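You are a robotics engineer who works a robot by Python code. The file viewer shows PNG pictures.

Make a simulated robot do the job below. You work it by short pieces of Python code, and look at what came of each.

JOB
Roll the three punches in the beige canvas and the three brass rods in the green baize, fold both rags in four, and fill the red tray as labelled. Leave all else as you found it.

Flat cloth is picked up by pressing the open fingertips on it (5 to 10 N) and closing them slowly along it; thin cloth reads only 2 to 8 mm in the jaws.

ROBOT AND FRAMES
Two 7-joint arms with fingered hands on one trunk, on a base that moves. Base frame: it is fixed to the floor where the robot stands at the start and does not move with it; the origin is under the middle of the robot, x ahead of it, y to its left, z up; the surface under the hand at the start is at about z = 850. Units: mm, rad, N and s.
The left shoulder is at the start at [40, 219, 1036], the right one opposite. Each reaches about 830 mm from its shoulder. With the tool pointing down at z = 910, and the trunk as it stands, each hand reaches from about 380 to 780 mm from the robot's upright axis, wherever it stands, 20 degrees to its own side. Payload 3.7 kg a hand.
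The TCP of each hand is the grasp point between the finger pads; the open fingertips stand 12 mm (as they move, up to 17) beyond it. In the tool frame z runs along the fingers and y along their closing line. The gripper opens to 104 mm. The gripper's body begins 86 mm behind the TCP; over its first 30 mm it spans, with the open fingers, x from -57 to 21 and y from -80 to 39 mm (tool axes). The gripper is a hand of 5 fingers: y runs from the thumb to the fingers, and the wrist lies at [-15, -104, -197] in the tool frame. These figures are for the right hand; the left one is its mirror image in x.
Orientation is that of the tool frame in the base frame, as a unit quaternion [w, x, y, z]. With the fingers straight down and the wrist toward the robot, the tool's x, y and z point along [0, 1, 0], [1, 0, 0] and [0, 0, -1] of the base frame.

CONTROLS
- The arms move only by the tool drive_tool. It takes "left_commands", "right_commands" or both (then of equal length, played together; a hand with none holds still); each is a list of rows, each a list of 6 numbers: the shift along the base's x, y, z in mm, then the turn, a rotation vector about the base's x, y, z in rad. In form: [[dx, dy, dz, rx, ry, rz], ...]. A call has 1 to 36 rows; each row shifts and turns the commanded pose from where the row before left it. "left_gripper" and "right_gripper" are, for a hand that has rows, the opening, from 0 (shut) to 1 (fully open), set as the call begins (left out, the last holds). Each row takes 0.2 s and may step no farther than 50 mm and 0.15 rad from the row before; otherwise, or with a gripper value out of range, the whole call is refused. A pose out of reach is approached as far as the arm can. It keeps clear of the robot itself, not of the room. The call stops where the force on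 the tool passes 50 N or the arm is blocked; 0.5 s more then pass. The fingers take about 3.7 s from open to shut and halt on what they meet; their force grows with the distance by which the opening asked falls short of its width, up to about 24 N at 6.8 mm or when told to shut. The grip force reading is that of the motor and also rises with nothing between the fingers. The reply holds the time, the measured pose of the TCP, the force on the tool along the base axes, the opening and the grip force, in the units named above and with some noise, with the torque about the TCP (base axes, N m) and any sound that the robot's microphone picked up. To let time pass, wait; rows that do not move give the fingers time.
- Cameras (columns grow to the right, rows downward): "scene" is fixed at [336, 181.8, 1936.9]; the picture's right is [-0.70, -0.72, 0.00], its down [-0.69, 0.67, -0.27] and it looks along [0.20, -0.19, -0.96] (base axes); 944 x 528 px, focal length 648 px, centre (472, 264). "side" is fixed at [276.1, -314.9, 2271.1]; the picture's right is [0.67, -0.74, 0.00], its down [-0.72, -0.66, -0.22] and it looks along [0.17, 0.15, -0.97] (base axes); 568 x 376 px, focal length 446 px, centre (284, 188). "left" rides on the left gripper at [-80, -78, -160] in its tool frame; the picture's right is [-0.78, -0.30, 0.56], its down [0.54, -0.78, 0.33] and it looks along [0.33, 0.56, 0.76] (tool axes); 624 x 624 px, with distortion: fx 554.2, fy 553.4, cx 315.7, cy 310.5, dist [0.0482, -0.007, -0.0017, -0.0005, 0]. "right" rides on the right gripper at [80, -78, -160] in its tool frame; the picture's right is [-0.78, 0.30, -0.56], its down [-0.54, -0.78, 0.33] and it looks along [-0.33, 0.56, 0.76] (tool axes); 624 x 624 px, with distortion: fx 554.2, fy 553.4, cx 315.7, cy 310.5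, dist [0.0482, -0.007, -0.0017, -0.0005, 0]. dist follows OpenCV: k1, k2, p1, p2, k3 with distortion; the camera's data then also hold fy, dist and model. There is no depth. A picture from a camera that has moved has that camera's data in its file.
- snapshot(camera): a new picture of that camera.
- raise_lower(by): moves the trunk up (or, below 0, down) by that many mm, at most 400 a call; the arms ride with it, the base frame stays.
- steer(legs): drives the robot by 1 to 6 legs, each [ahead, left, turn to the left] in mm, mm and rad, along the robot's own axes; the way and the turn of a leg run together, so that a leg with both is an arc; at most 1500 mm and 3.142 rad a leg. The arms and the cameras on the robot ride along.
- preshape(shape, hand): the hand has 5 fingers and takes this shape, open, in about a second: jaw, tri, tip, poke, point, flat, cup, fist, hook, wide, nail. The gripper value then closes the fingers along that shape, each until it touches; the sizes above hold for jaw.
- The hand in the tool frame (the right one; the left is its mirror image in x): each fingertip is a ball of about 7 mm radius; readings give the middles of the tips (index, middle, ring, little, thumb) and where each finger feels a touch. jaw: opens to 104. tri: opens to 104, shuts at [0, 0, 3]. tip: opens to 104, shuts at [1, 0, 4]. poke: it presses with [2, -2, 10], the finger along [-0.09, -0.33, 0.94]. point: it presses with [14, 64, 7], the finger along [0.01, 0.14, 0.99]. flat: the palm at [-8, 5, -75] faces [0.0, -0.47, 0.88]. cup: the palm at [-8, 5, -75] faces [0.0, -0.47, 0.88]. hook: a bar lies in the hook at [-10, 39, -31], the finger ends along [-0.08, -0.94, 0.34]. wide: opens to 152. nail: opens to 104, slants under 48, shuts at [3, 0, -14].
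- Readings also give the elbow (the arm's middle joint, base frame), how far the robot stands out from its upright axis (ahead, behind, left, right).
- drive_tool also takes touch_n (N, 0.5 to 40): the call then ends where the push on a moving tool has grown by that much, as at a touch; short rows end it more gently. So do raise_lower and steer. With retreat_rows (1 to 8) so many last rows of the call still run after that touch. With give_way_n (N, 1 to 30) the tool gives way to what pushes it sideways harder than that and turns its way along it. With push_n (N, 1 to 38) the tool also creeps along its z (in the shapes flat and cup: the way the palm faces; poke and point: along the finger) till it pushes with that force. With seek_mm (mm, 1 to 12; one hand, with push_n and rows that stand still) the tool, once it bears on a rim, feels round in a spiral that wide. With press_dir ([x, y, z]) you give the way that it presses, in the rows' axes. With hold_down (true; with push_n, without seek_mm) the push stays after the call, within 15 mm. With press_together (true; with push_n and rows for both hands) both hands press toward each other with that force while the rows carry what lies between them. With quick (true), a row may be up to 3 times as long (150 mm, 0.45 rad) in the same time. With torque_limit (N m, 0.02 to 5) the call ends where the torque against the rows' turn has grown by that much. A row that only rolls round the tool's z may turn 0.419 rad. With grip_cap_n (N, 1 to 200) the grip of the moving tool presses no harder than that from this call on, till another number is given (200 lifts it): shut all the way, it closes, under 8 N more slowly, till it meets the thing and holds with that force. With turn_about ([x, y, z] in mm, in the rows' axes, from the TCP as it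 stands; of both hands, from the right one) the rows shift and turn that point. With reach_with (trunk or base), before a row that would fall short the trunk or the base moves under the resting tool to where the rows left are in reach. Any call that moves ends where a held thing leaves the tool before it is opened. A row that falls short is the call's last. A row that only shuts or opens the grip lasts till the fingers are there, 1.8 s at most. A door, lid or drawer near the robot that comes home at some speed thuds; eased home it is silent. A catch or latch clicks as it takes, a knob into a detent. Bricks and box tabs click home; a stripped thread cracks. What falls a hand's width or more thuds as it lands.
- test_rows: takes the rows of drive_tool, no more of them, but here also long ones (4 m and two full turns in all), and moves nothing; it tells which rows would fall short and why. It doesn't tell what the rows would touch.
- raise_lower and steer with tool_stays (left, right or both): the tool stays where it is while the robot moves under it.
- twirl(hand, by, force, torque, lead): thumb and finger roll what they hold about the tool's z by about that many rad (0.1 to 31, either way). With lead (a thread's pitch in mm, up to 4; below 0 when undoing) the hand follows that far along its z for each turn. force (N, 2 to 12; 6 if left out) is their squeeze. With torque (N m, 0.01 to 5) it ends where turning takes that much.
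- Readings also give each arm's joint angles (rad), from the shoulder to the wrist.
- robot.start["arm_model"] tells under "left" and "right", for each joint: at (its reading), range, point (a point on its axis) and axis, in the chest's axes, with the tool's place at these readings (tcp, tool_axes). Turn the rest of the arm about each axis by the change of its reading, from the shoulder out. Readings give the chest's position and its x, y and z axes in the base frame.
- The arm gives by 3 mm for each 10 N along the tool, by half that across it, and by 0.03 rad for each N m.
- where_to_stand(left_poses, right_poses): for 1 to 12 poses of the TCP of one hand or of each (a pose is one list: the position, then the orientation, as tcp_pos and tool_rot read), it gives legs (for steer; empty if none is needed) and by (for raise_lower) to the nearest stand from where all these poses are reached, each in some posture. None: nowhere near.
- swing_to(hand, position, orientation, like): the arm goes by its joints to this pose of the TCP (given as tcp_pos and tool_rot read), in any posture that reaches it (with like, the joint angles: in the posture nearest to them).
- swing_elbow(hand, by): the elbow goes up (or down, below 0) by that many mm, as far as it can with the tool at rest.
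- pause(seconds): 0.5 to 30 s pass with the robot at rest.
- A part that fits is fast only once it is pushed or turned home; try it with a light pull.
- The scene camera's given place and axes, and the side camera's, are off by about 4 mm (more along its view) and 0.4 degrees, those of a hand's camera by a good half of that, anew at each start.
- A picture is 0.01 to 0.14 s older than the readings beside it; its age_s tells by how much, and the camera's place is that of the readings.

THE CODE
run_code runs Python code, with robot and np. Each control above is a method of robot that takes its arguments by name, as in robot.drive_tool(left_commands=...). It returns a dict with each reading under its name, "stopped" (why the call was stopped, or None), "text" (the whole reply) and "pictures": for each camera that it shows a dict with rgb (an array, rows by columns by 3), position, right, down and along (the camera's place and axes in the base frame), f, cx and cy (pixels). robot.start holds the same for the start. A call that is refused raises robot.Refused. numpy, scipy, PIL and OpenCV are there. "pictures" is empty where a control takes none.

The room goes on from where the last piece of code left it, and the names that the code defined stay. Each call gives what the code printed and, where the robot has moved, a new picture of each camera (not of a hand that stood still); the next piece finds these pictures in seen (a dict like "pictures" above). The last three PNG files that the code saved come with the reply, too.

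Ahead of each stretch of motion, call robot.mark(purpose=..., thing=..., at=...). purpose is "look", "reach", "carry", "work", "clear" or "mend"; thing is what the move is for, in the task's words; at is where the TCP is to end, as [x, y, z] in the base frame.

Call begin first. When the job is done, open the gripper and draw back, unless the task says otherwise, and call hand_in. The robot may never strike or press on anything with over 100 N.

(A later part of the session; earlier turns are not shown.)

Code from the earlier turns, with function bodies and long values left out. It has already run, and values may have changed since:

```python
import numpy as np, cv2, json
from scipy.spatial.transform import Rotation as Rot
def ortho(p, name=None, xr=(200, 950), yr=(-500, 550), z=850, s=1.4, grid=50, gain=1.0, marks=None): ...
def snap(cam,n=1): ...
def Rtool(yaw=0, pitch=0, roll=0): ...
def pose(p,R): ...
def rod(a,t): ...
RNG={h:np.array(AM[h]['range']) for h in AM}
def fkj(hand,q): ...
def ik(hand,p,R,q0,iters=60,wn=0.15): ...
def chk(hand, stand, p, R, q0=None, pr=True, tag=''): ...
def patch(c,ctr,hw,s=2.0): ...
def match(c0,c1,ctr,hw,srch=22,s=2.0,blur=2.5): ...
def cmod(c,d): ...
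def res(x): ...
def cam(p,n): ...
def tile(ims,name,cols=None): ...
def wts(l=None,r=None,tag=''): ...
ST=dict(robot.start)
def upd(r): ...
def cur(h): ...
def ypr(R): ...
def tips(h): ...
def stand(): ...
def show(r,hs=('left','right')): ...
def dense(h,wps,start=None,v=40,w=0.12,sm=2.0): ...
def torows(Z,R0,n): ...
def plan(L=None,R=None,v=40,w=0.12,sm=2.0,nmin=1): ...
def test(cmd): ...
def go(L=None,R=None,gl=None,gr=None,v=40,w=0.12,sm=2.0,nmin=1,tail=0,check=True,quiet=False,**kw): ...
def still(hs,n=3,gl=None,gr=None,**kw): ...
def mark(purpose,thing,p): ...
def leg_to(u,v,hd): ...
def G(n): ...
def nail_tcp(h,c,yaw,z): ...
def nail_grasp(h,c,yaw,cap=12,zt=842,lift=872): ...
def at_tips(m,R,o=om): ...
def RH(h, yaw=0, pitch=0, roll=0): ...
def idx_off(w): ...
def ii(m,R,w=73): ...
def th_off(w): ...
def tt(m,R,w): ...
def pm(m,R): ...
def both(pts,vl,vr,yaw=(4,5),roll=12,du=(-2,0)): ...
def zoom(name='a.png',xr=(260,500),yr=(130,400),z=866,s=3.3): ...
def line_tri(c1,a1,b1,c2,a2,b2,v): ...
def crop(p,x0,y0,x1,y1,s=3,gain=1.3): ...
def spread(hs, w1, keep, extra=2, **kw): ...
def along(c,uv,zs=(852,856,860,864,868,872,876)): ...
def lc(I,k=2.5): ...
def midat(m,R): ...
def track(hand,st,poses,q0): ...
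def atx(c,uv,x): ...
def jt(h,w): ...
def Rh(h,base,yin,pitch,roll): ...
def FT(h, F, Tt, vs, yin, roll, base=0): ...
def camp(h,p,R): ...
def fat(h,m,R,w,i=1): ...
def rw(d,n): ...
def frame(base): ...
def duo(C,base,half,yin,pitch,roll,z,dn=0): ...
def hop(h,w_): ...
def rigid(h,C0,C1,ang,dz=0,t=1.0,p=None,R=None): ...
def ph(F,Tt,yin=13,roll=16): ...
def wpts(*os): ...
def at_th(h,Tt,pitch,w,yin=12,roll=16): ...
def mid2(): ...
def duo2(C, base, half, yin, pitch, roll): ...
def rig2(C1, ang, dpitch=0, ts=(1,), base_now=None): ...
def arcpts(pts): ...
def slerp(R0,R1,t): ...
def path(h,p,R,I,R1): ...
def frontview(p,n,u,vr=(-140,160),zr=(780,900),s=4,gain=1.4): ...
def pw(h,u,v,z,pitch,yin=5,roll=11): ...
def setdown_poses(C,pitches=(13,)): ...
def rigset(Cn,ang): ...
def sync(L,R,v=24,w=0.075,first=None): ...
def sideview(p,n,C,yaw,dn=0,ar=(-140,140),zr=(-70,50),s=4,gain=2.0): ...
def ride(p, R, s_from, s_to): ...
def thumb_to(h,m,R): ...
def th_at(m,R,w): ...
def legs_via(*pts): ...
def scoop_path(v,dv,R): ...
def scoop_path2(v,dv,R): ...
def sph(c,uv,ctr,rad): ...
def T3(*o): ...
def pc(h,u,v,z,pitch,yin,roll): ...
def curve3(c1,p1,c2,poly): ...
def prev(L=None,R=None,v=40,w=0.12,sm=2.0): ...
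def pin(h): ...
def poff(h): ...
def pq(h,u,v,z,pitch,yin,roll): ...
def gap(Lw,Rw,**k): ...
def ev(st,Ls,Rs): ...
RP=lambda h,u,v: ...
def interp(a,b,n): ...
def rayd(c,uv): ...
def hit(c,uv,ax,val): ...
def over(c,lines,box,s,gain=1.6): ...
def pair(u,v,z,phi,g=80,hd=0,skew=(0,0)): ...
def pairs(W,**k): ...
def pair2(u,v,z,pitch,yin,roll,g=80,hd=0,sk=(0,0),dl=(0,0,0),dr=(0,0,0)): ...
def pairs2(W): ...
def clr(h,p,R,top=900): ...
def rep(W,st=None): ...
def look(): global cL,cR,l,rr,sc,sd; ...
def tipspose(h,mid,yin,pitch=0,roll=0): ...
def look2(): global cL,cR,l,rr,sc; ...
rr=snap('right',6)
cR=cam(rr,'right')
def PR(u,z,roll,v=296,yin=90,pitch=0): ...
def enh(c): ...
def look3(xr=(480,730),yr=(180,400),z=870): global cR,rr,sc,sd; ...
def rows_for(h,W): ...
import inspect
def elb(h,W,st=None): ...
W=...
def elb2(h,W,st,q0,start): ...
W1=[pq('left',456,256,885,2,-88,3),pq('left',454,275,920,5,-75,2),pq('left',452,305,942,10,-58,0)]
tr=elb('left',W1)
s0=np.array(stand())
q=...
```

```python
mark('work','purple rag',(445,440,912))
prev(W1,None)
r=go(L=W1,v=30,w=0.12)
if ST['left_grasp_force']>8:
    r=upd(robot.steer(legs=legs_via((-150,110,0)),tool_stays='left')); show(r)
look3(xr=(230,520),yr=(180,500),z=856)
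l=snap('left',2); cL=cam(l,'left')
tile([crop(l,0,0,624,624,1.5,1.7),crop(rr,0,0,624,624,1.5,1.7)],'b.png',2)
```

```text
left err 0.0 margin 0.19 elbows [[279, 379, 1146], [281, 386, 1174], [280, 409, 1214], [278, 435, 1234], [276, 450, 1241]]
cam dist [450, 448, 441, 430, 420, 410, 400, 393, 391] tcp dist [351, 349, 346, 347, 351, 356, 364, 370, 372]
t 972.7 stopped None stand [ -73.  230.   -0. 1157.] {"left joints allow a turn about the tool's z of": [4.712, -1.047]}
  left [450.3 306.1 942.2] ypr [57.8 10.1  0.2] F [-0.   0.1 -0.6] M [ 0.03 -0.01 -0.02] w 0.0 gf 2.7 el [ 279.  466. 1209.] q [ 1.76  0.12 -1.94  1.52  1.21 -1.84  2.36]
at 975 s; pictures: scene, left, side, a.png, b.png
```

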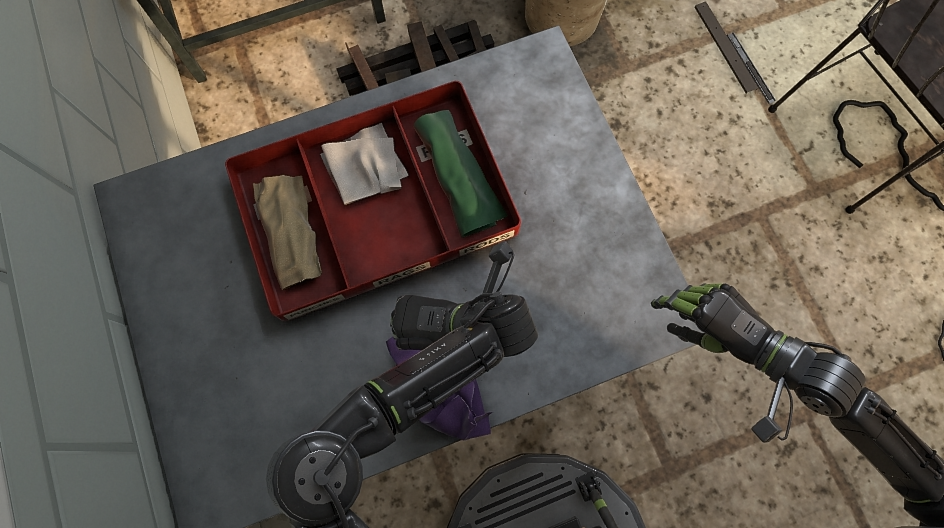

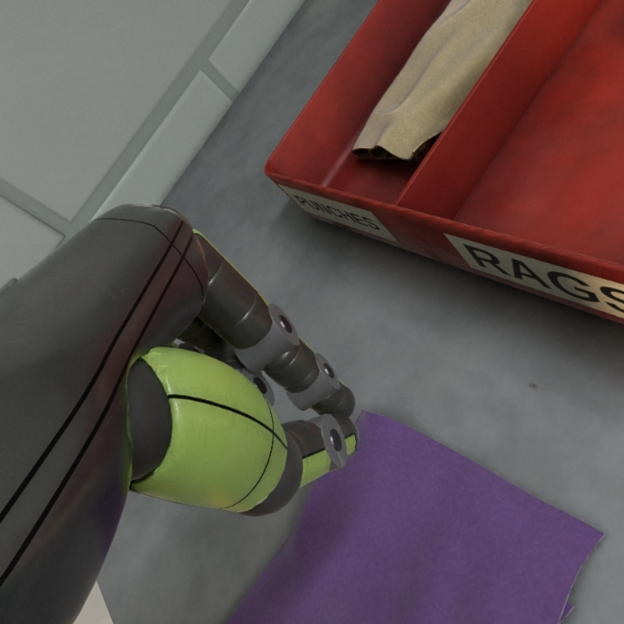

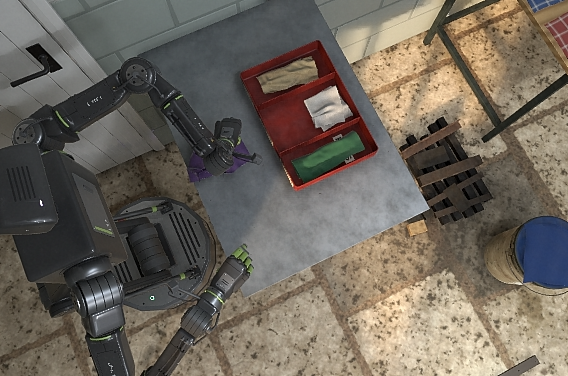

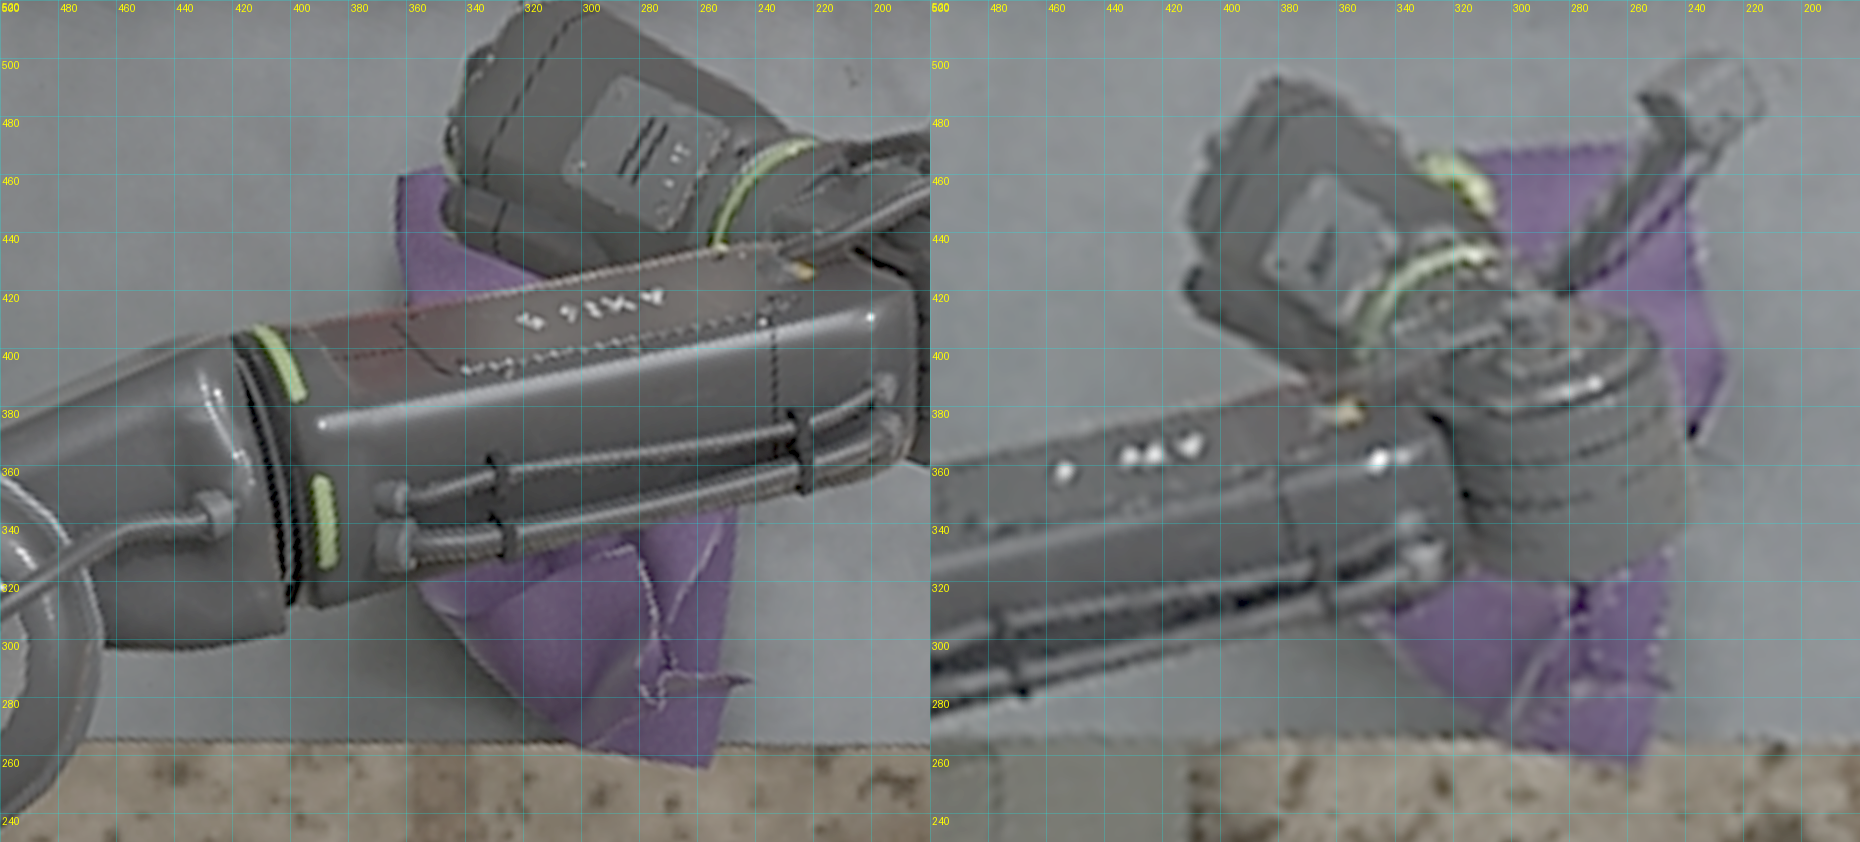

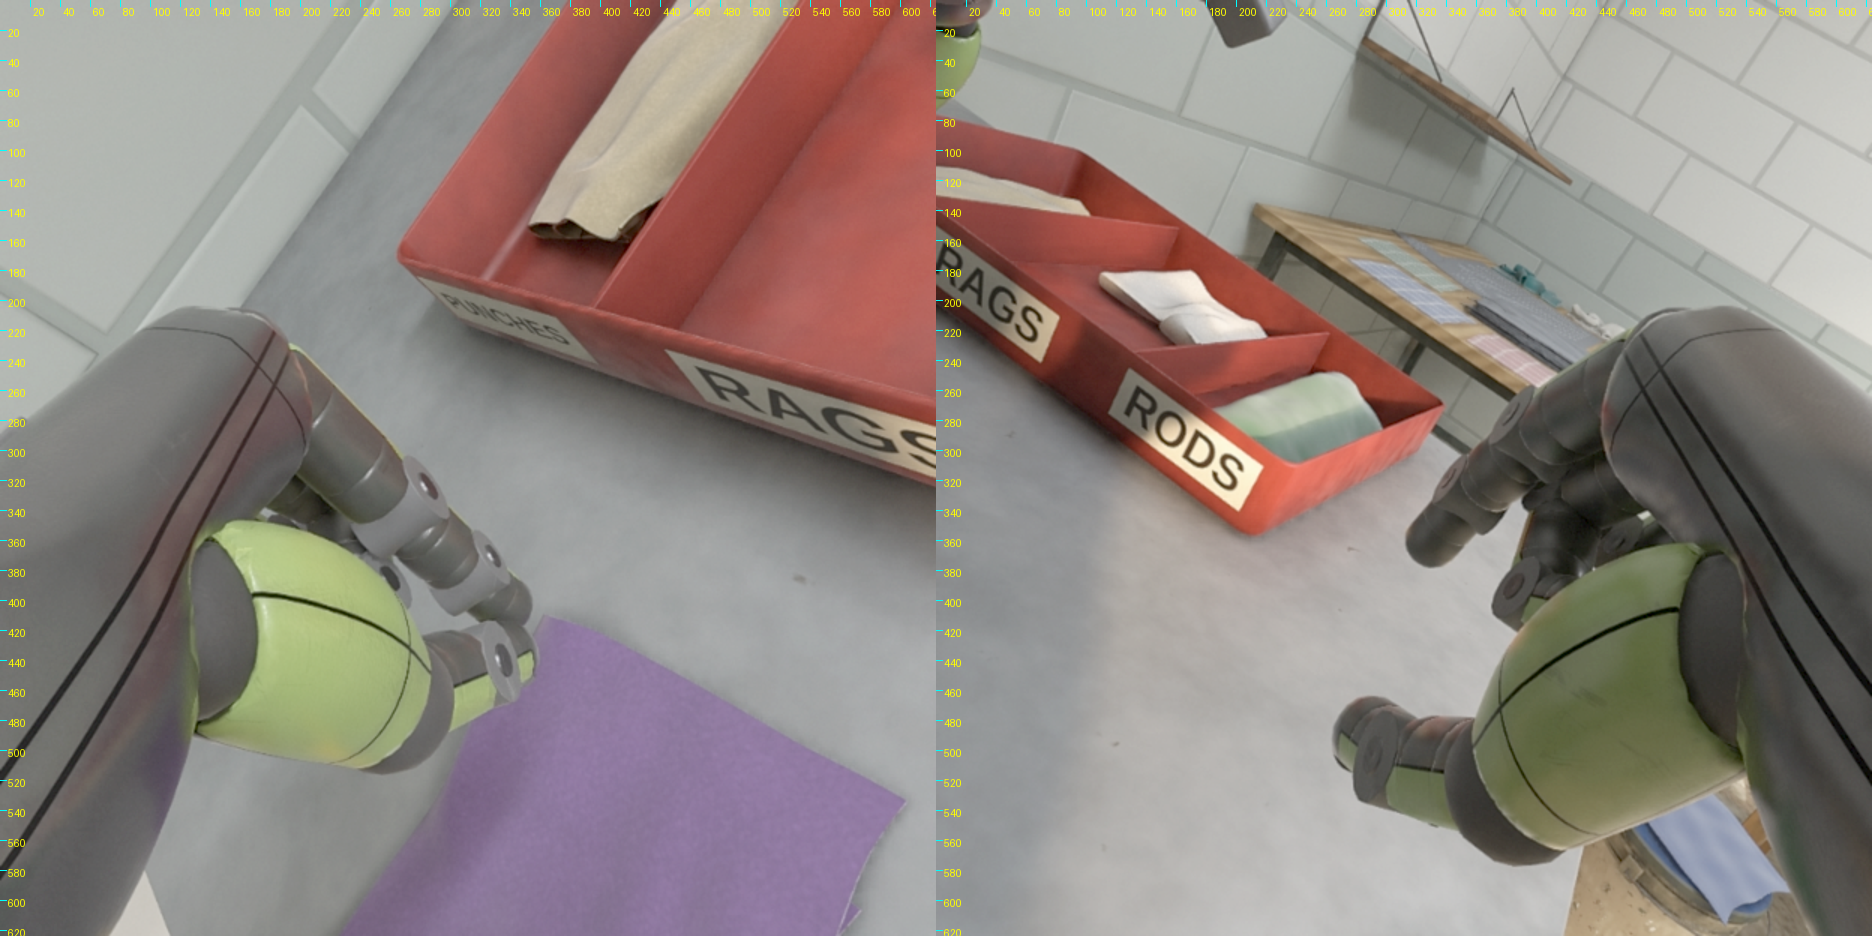

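```python
for nm,px in [('L2',(603,534)),('foldc',(364,410)),('L1',(573,607)),('L2side',(560,620))]:
    print(nm,np.round(hit(cL,px,2,855),1))
ortho(cL,'c.png',xr=(380,500),yr=(210,390),z=855,s=6,grid=10,gain=1.7)
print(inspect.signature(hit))
```

```text
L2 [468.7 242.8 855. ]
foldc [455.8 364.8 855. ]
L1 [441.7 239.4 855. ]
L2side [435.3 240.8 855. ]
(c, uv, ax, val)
at 975 s; pictures: c.png
```

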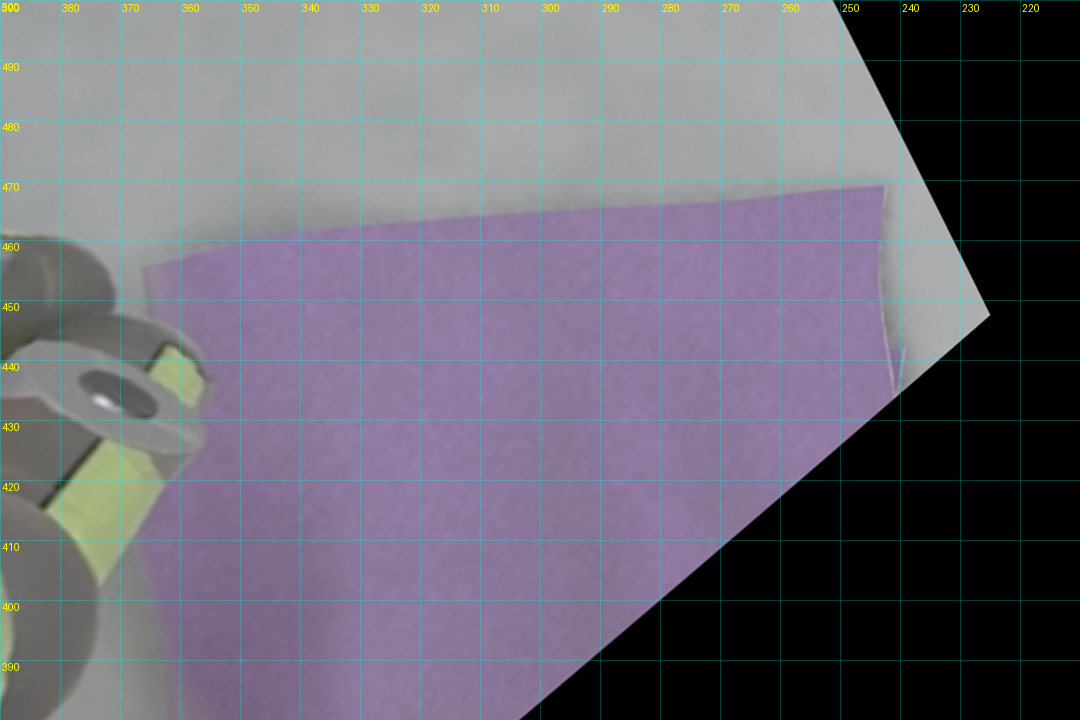

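```python
mark('mend','purple rag',(455.5,270,858))
r=upd(robot.steer(legs=legs_via((-150,110,0)))); show(r)
W=[tipspose('left',(440,255,905),-80,3,3),tipspose('left',(455.5,270,872),-90,1.5,3)]
prev(W,None)
r=go(L=W,gl=27/104,v=30,tail=1)
print(tips('left')[[0,4]])
l=snap('left',2); cL=cam(l,'left')
tp=tips('left')[[0,4]]
ortho(cL,'c.png',xr=(400,500),yr=(210,390),z=855,s=6,grid=10,gain=1.7,marks=tp)
```

```text
t 977.3 stopped None stand [-147.  107.    0. 1157.] {}
  left [375.2 187.  942.3] ypr [58.  10.1  0.3] F [-0.   0.1 -0.7] M [ 0.03 -0.02 -0.02] w 0.0 gf 3.0 el [ 203.  346. 1209.] q [ 1.76  0.12 -1.94  1.52  1.21 -1.84  2.36]
  right [ 237.7 -154.5 1003.4] ypr [22.1 35.  10.4] F [-0.3 -0.1  1.2] M [-0.1   0.09  0.  ] w 33.9 gf 0.0 el [-181. -388. 1017.] q [-0.58  1.01  0.62  2.44  1.3  -0.62  0.09]
left err 0.0 margin 0.27 elbows [[202, 331, 1239], [204, 339, 1227], [209, 354, 1198], [211, 351, 1164], [212, 341, 1144]]
cam dist [391, 399, 421, 459, 494, 528, 560, 577, 584] tcp dist [373, 378, 392, 416, 438, 459, 479, 489, 494]
t 979.6 stopped None stand [-147.  108.    0. 1157.] {"left joints allow a turn about the tool's z of": [2.094, -0.349]}
  left [455.9 270.2 873.8] ypr [90.3  1.6 -3.1] F [-0.4  0.1 -0.5] M [ 0.03 -0.04 -0.03] w 27.3 gf 0.1 el [ 207.  339. 1141.] q [ 1.54  0.1  -1.89  0.87  1.24 -1.75  2.36]
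[[456.08506091 292.94483681 868.75904023]
 [455.98289003 247.87929501 870.35168039]]
at 980 s; pictures: scene, right, left, side, c.png
```

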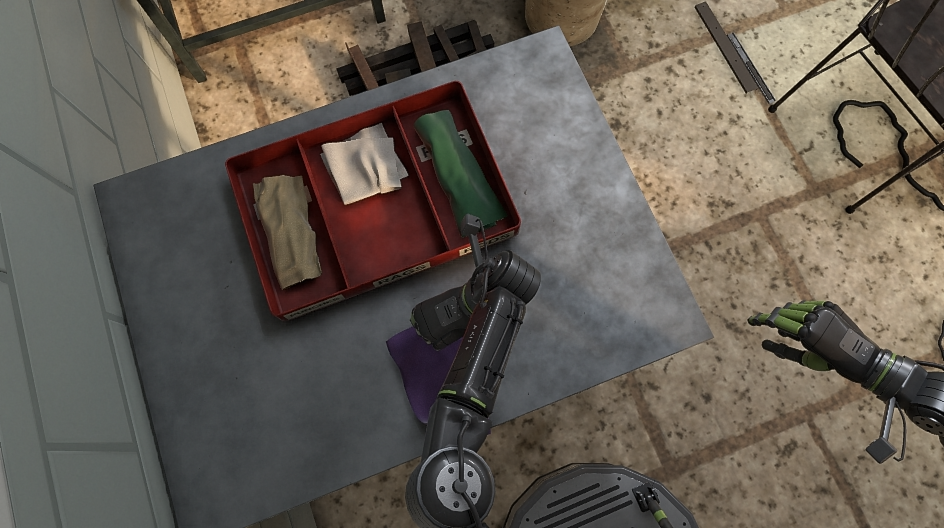

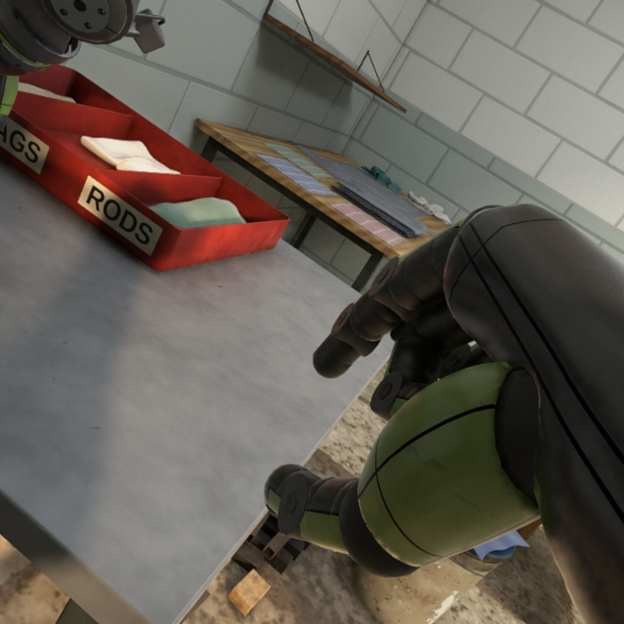

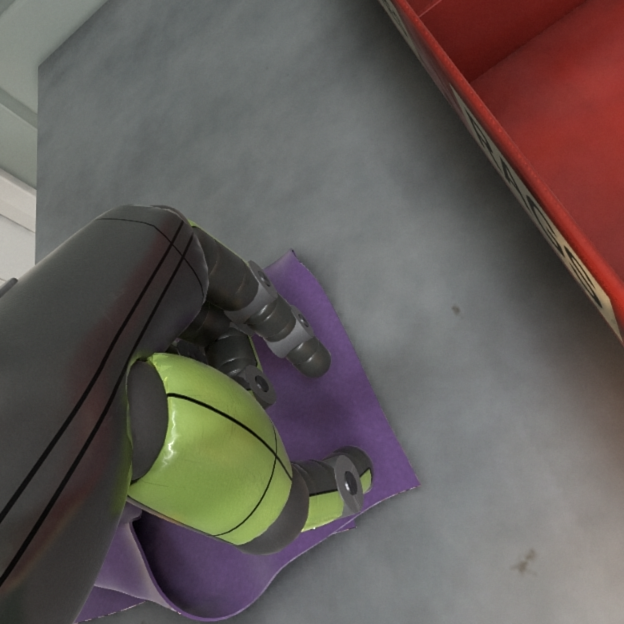

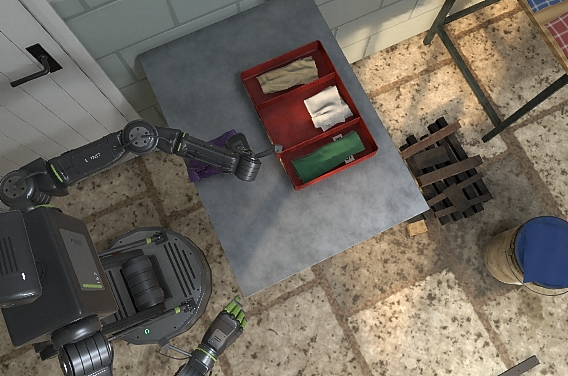

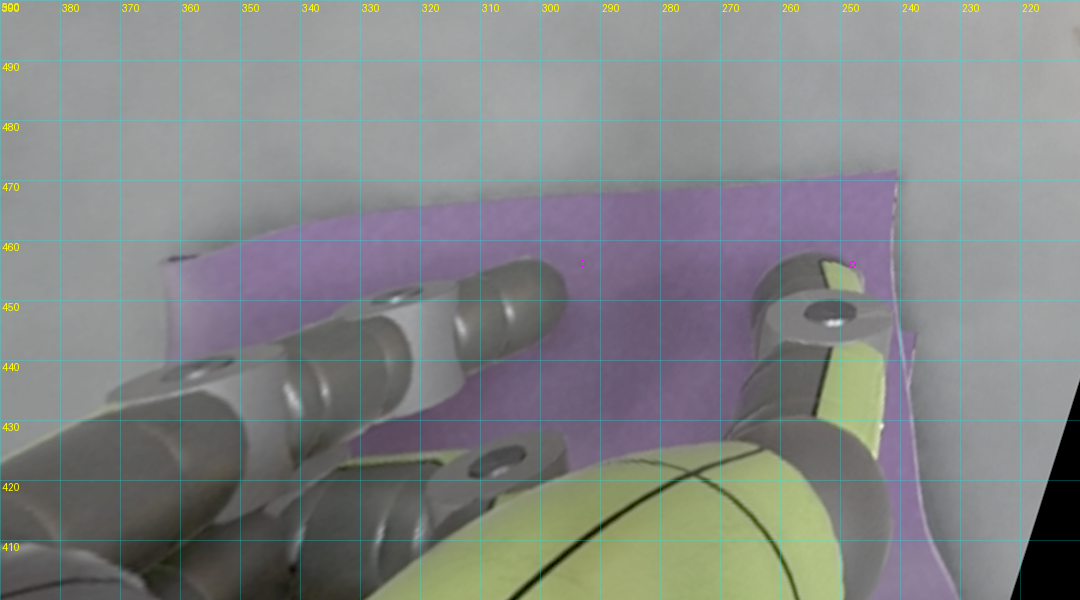

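```python
mark('reach','purple rag',(457,270,860))
r=upd(robot.drive_tool(left_commands=rw((2,0,-17.5),7),touch_n=2.5)); show(r,('left',))
r=upd(robot.drive_tool(left_commands=[[0.]*6]*4,push_n=6,press_dir=[0,0,-1])); show(r,('left',))
print(tips('left')[[0,4]])
r=upd(robot.drive_tool(left_commands=[[0.]*6]*8,push_n=6,press_dir=[0,0,-1],left_gripper=0)); show(r,('left',))
print(tips('left')[[0,4]])
l=snap('left',2); cL=cam(l,'left')
crop(l,150,250,450,550,3,1.7).save('b.png')
```

```text
t 981.6 stopped stopped in row 7 (left hand): the force on the tool changed by as much as was asked; the commanded pose now lies on the row's line, as far along as the tool got stand [-147.  108.    0. 1158.] {"left joints allow a turn about the tool's z of": [2.094, -0.349], 'stopped in row 7 (left hand)': "the force on the tool changed by as much as was asked; the commanded pose now lies on the row's line, as far along as the tool got"}
  left [457.2 270.4 861.6] ypr [90.2  1.5 -3.1] F [ 0.2 -0.4  0.6] M [0.03 0.02 0.01] w 28.7 gf 0.0 el [ 207.  336. 1133.] q [ 1.51  0.09 -1.89  0.84  1.23 -1.73  2.36]
t 982.7 stopped None stand [-147.  108.    0. 1158.] {'left_mean force': [-0.48, -0.03, 5.3], 'right_mean force': [-0.7, -0.11, 0.9], "left joints allow a turn about the tool's z of": [2.094, -0.349]}
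  left [457.4 270.4 861.5] ypr [90.2  1.4 -3.2] F [-0.6 -0.3  5.1] M [-0.13 -0.01 -0.03] w 26.6 gf 0.1 el [ 207.  336. 1133.] q [ 1.51  0.09 -1.88  0.84  1.22 -1.72  2.36]
[[457.81362538 291.38858477 857.74606733]
 [457.6753778  249.16124676 858.26838129]]
t 985.9 stopped None stand [-147.  108.    0. 1158.] {'left_mean force': [0.02, 0.64, 5.94], 'right_mean force': [-0.81, -0.03, 0.84], "left joints allow a turn about the tool's z of": [2.094, -0.349]}
  left [457.6 270.6 861.3] ypr [90.3  1.6 -3.2] F [-0.2  0.5  5.8] M [-0.01  0.01 -0.01] w 0.0 gf 11.9 el [ 207.  335. 1132.] q [ 1.51  0.09 -1.88  0.83  1.22 -1.72  2.35]
[[458.96798594 274.56505094 857.27814884]
 [458.596259   260.64410463 857.7772207 ]]
at 986 s; pictures: scene, left, side, b.png
```

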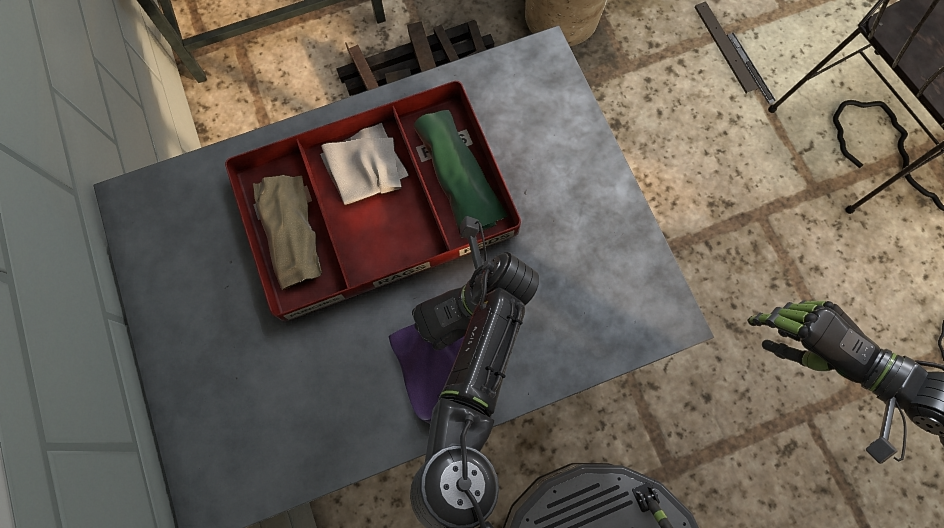

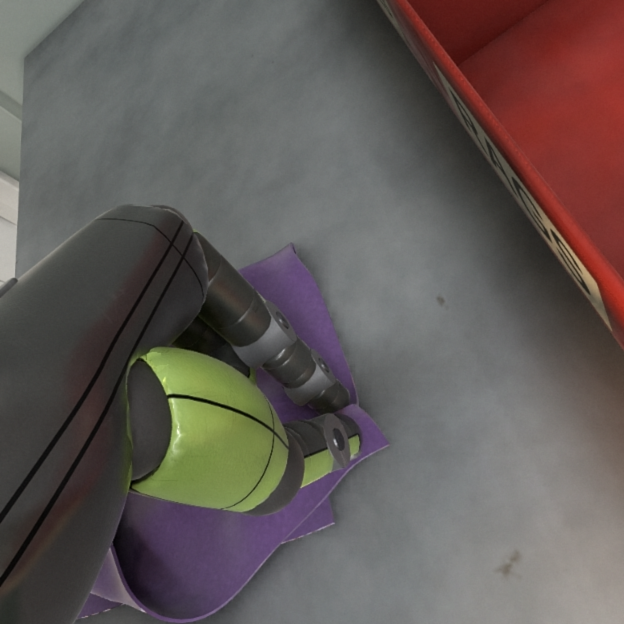

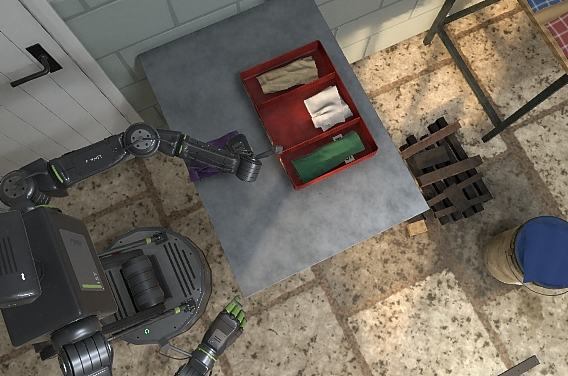

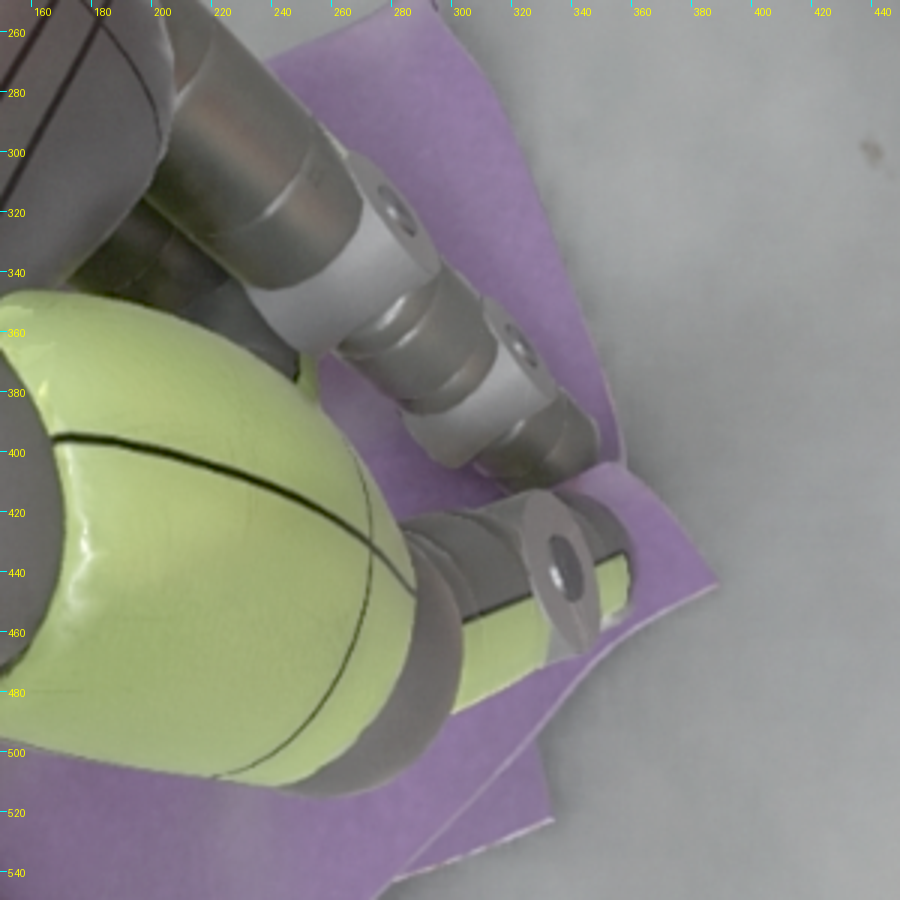

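```python
mark('work','purple rag',(447,430,905))
W1=[pq('left',458,272,882,2,-88,3),pq('left',457,288,912,5,-75,2)]
r=go(L=W1,v=20,w=0.12)
l=snap('left',2); cL=cam(l,'left')
crop(l,0,0,624,624,1.5,1.7).save('b.png')
```

```text
t 987.2 stopped None stand [-147.  108.    0. 1158.] {"left joints allow a turn about the tool's z of": [3.142, -0.698]}
  left [456.2 290.3 912.8] ypr [74.7  5.  -1.6] F [-0.1  0.1 -0.6] M [ 0.03 -0.02 -0.01] w 0.0 gf 12.0 el [ 202.  383. 1172.] q [ 1.63  0.24 -1.9   1.14  1.15 -1.72  2.21]
at 987 s; pictures: scene, left, side, b.png
```

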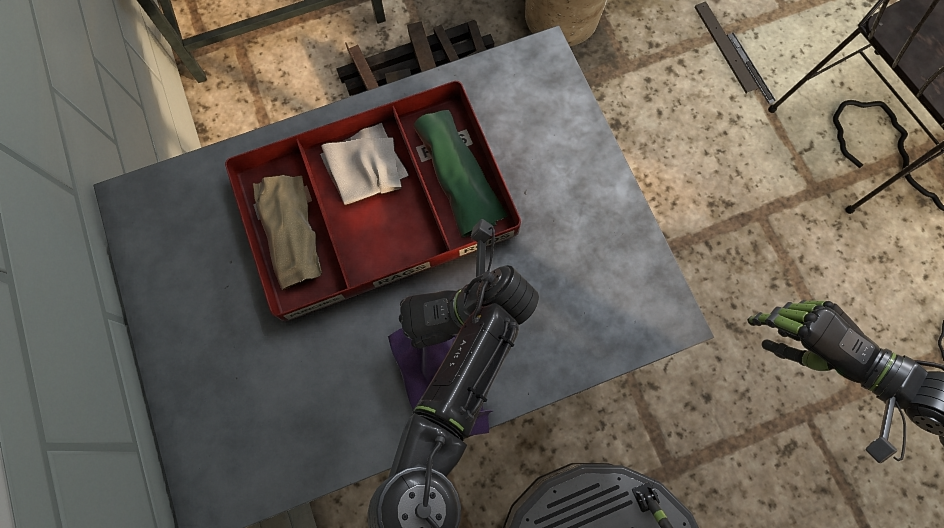

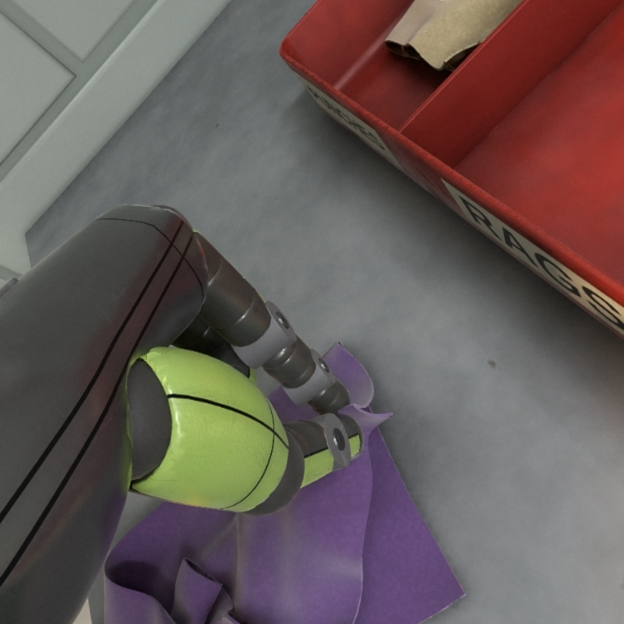

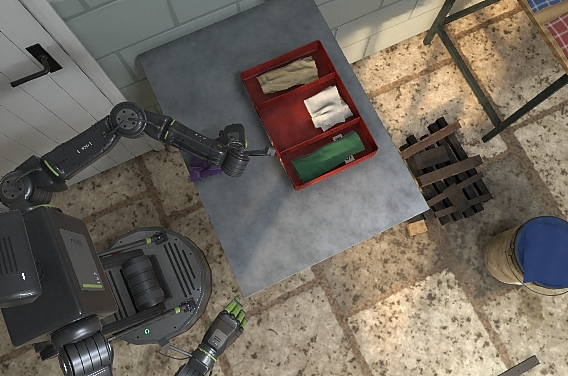

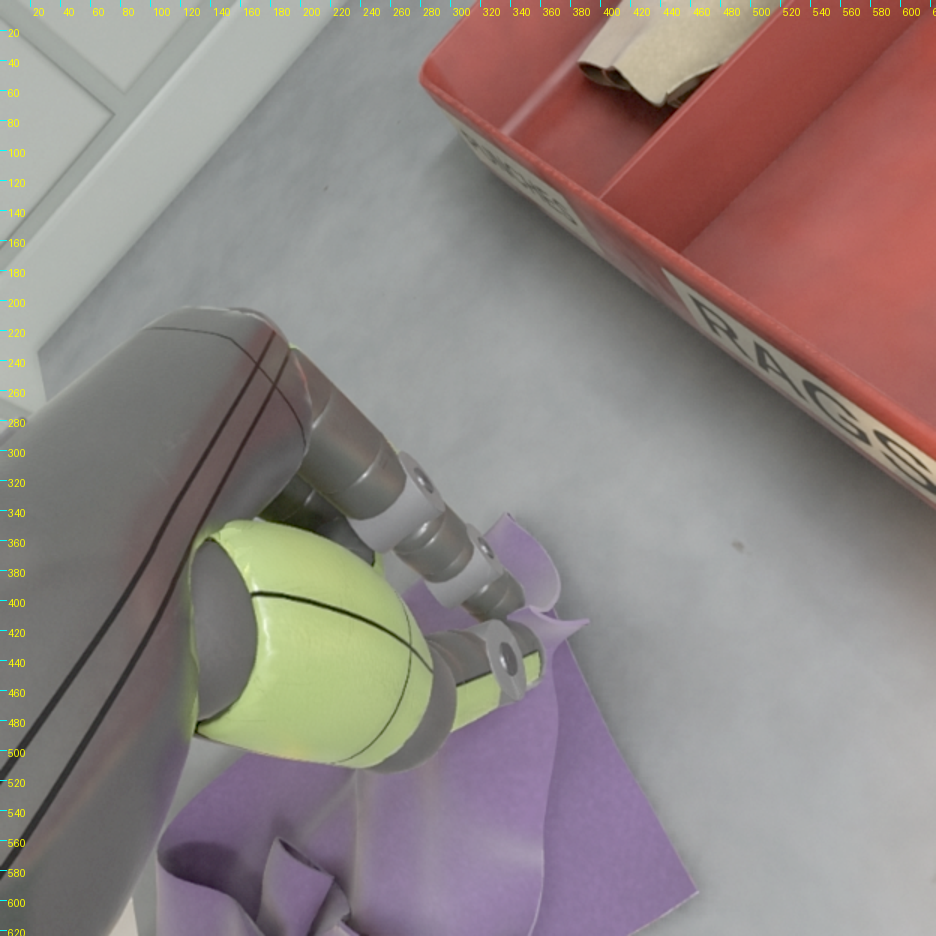

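```python
print('L1',np.round(hit(cL,(465,595),2,853),1))
WL=[pq('left',454,320,932,10,-55,2),pq('left',451,365,938,15,-30,4),pq('left',448,408,926,15,-10,6),pq('left',446,432,905,15,0,8)]
WR=[(np.array([290,-80,995.]),RH('right',22,28,11)),(np.array([340,20,975.]),RH('right',20,18,11)),tipspose('right',(395,140,925),18,8,11),tipspose('right',(412,225,890),16,3,11)]
L,R=sync(WL,WR,v=40,w=0.12)
prev(L,R)
print(robot.test_rows(right_commands=rows_for('right',WR+[tipspose('right',(412,250,860),16,2,11)]))['text'][:600])
```

```text
L1 [443.4 235.2 853. ]
left err 0.0 margin 0.3 elbows [[207, 382, 1177], [189, 444, 1181], [134, 535, 1141], [66, 591, 1116], [37, 606, 1107]]
right err 0.0 margin 0.08 elbows [[-173, -359, 970], [-67, -373, 981], [63, -306, 971], [152, -204, 995], [186, -116, 1031]]
cam dist [560, 522, 443, 371, 306, 245, 192, 148, 130] tcp dist [503, 484, 445, 409, 374, 330, 283, 235, 212]
every row is in reach
right fingertips at the last pose, as now bent (base frame): [[500.0, 74.0, 859.0], [469.0, 59.0, 907.0], [464.0, 42.0, 912.0], [461.0, 30.0, 915.0], [452.0, 79.0, 858.0]]
at 987 s; pictures: scene, side
```

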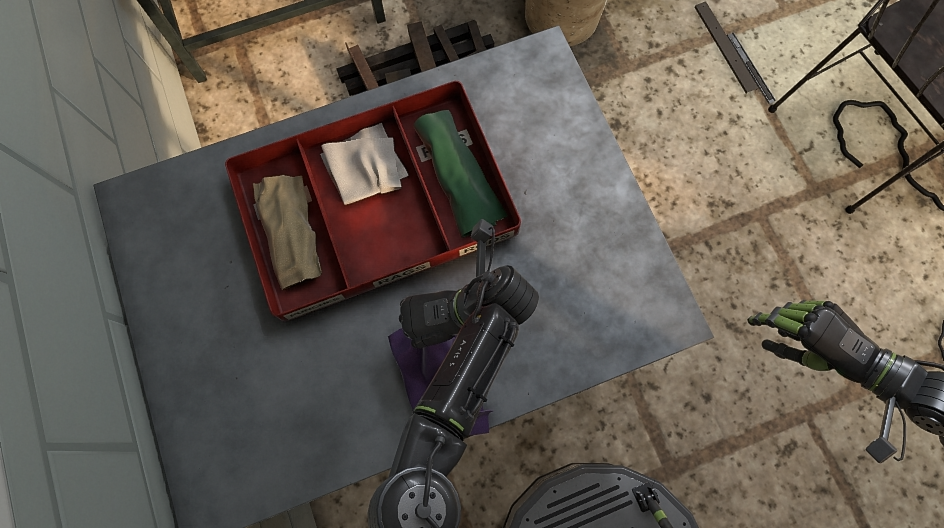

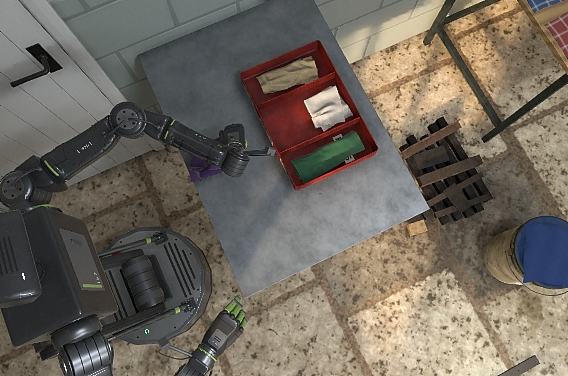

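```python
r=go(L=L,R=R,gr=27/104)
look3(xr=(230,520),yr=(180,500),z=856)
l=snap('left',2); cL=cam(l,'left')
tile([crop(l,0,0,624,624,1.5,1.7),crop(rr,0,0,624,624,1.5,1.7)],'b.png',2)
ortho(cR,'c.png',xr=(340,480),yr=(200,380),z=853,s=6,grid=10,gain=1.7,marks=tips('right')[[0,4]])
```

```text
t 991.6 stopped None stand [-147.  108.    0. 1158.] {"left joints allow a turn about the tool's z of": [0.175, -2.967], "right joints allow a turn about the tool's z of": [0.873, -1.571]}
  left [448.5 434.4 908.1] ypr [ 0.3 15.2 -8.6] F [-0.3 -0.1 -0.6] M [-0.01 -0.09  0.04] w 0.0 gf 11.6 el [  53.  599. 1182.] q [ 1.78  1.08 -2.15  1.67  0.78 -0.42  1.24]
  right [413.  224.5 891.5] ypr [16.1  3.3 10.8] F [-0.7 -0.4  0.3] M [ 0.02 -0.09 -0.03] w 29.0 gf 0.0 el [159. -91. 989.] q [ 0.97 -0.01 -0.96  1.36  0.45 -1.29  0.8 ]
at 992 s; pictures: scene, right, left, side, a.png, b.png, c.png
```

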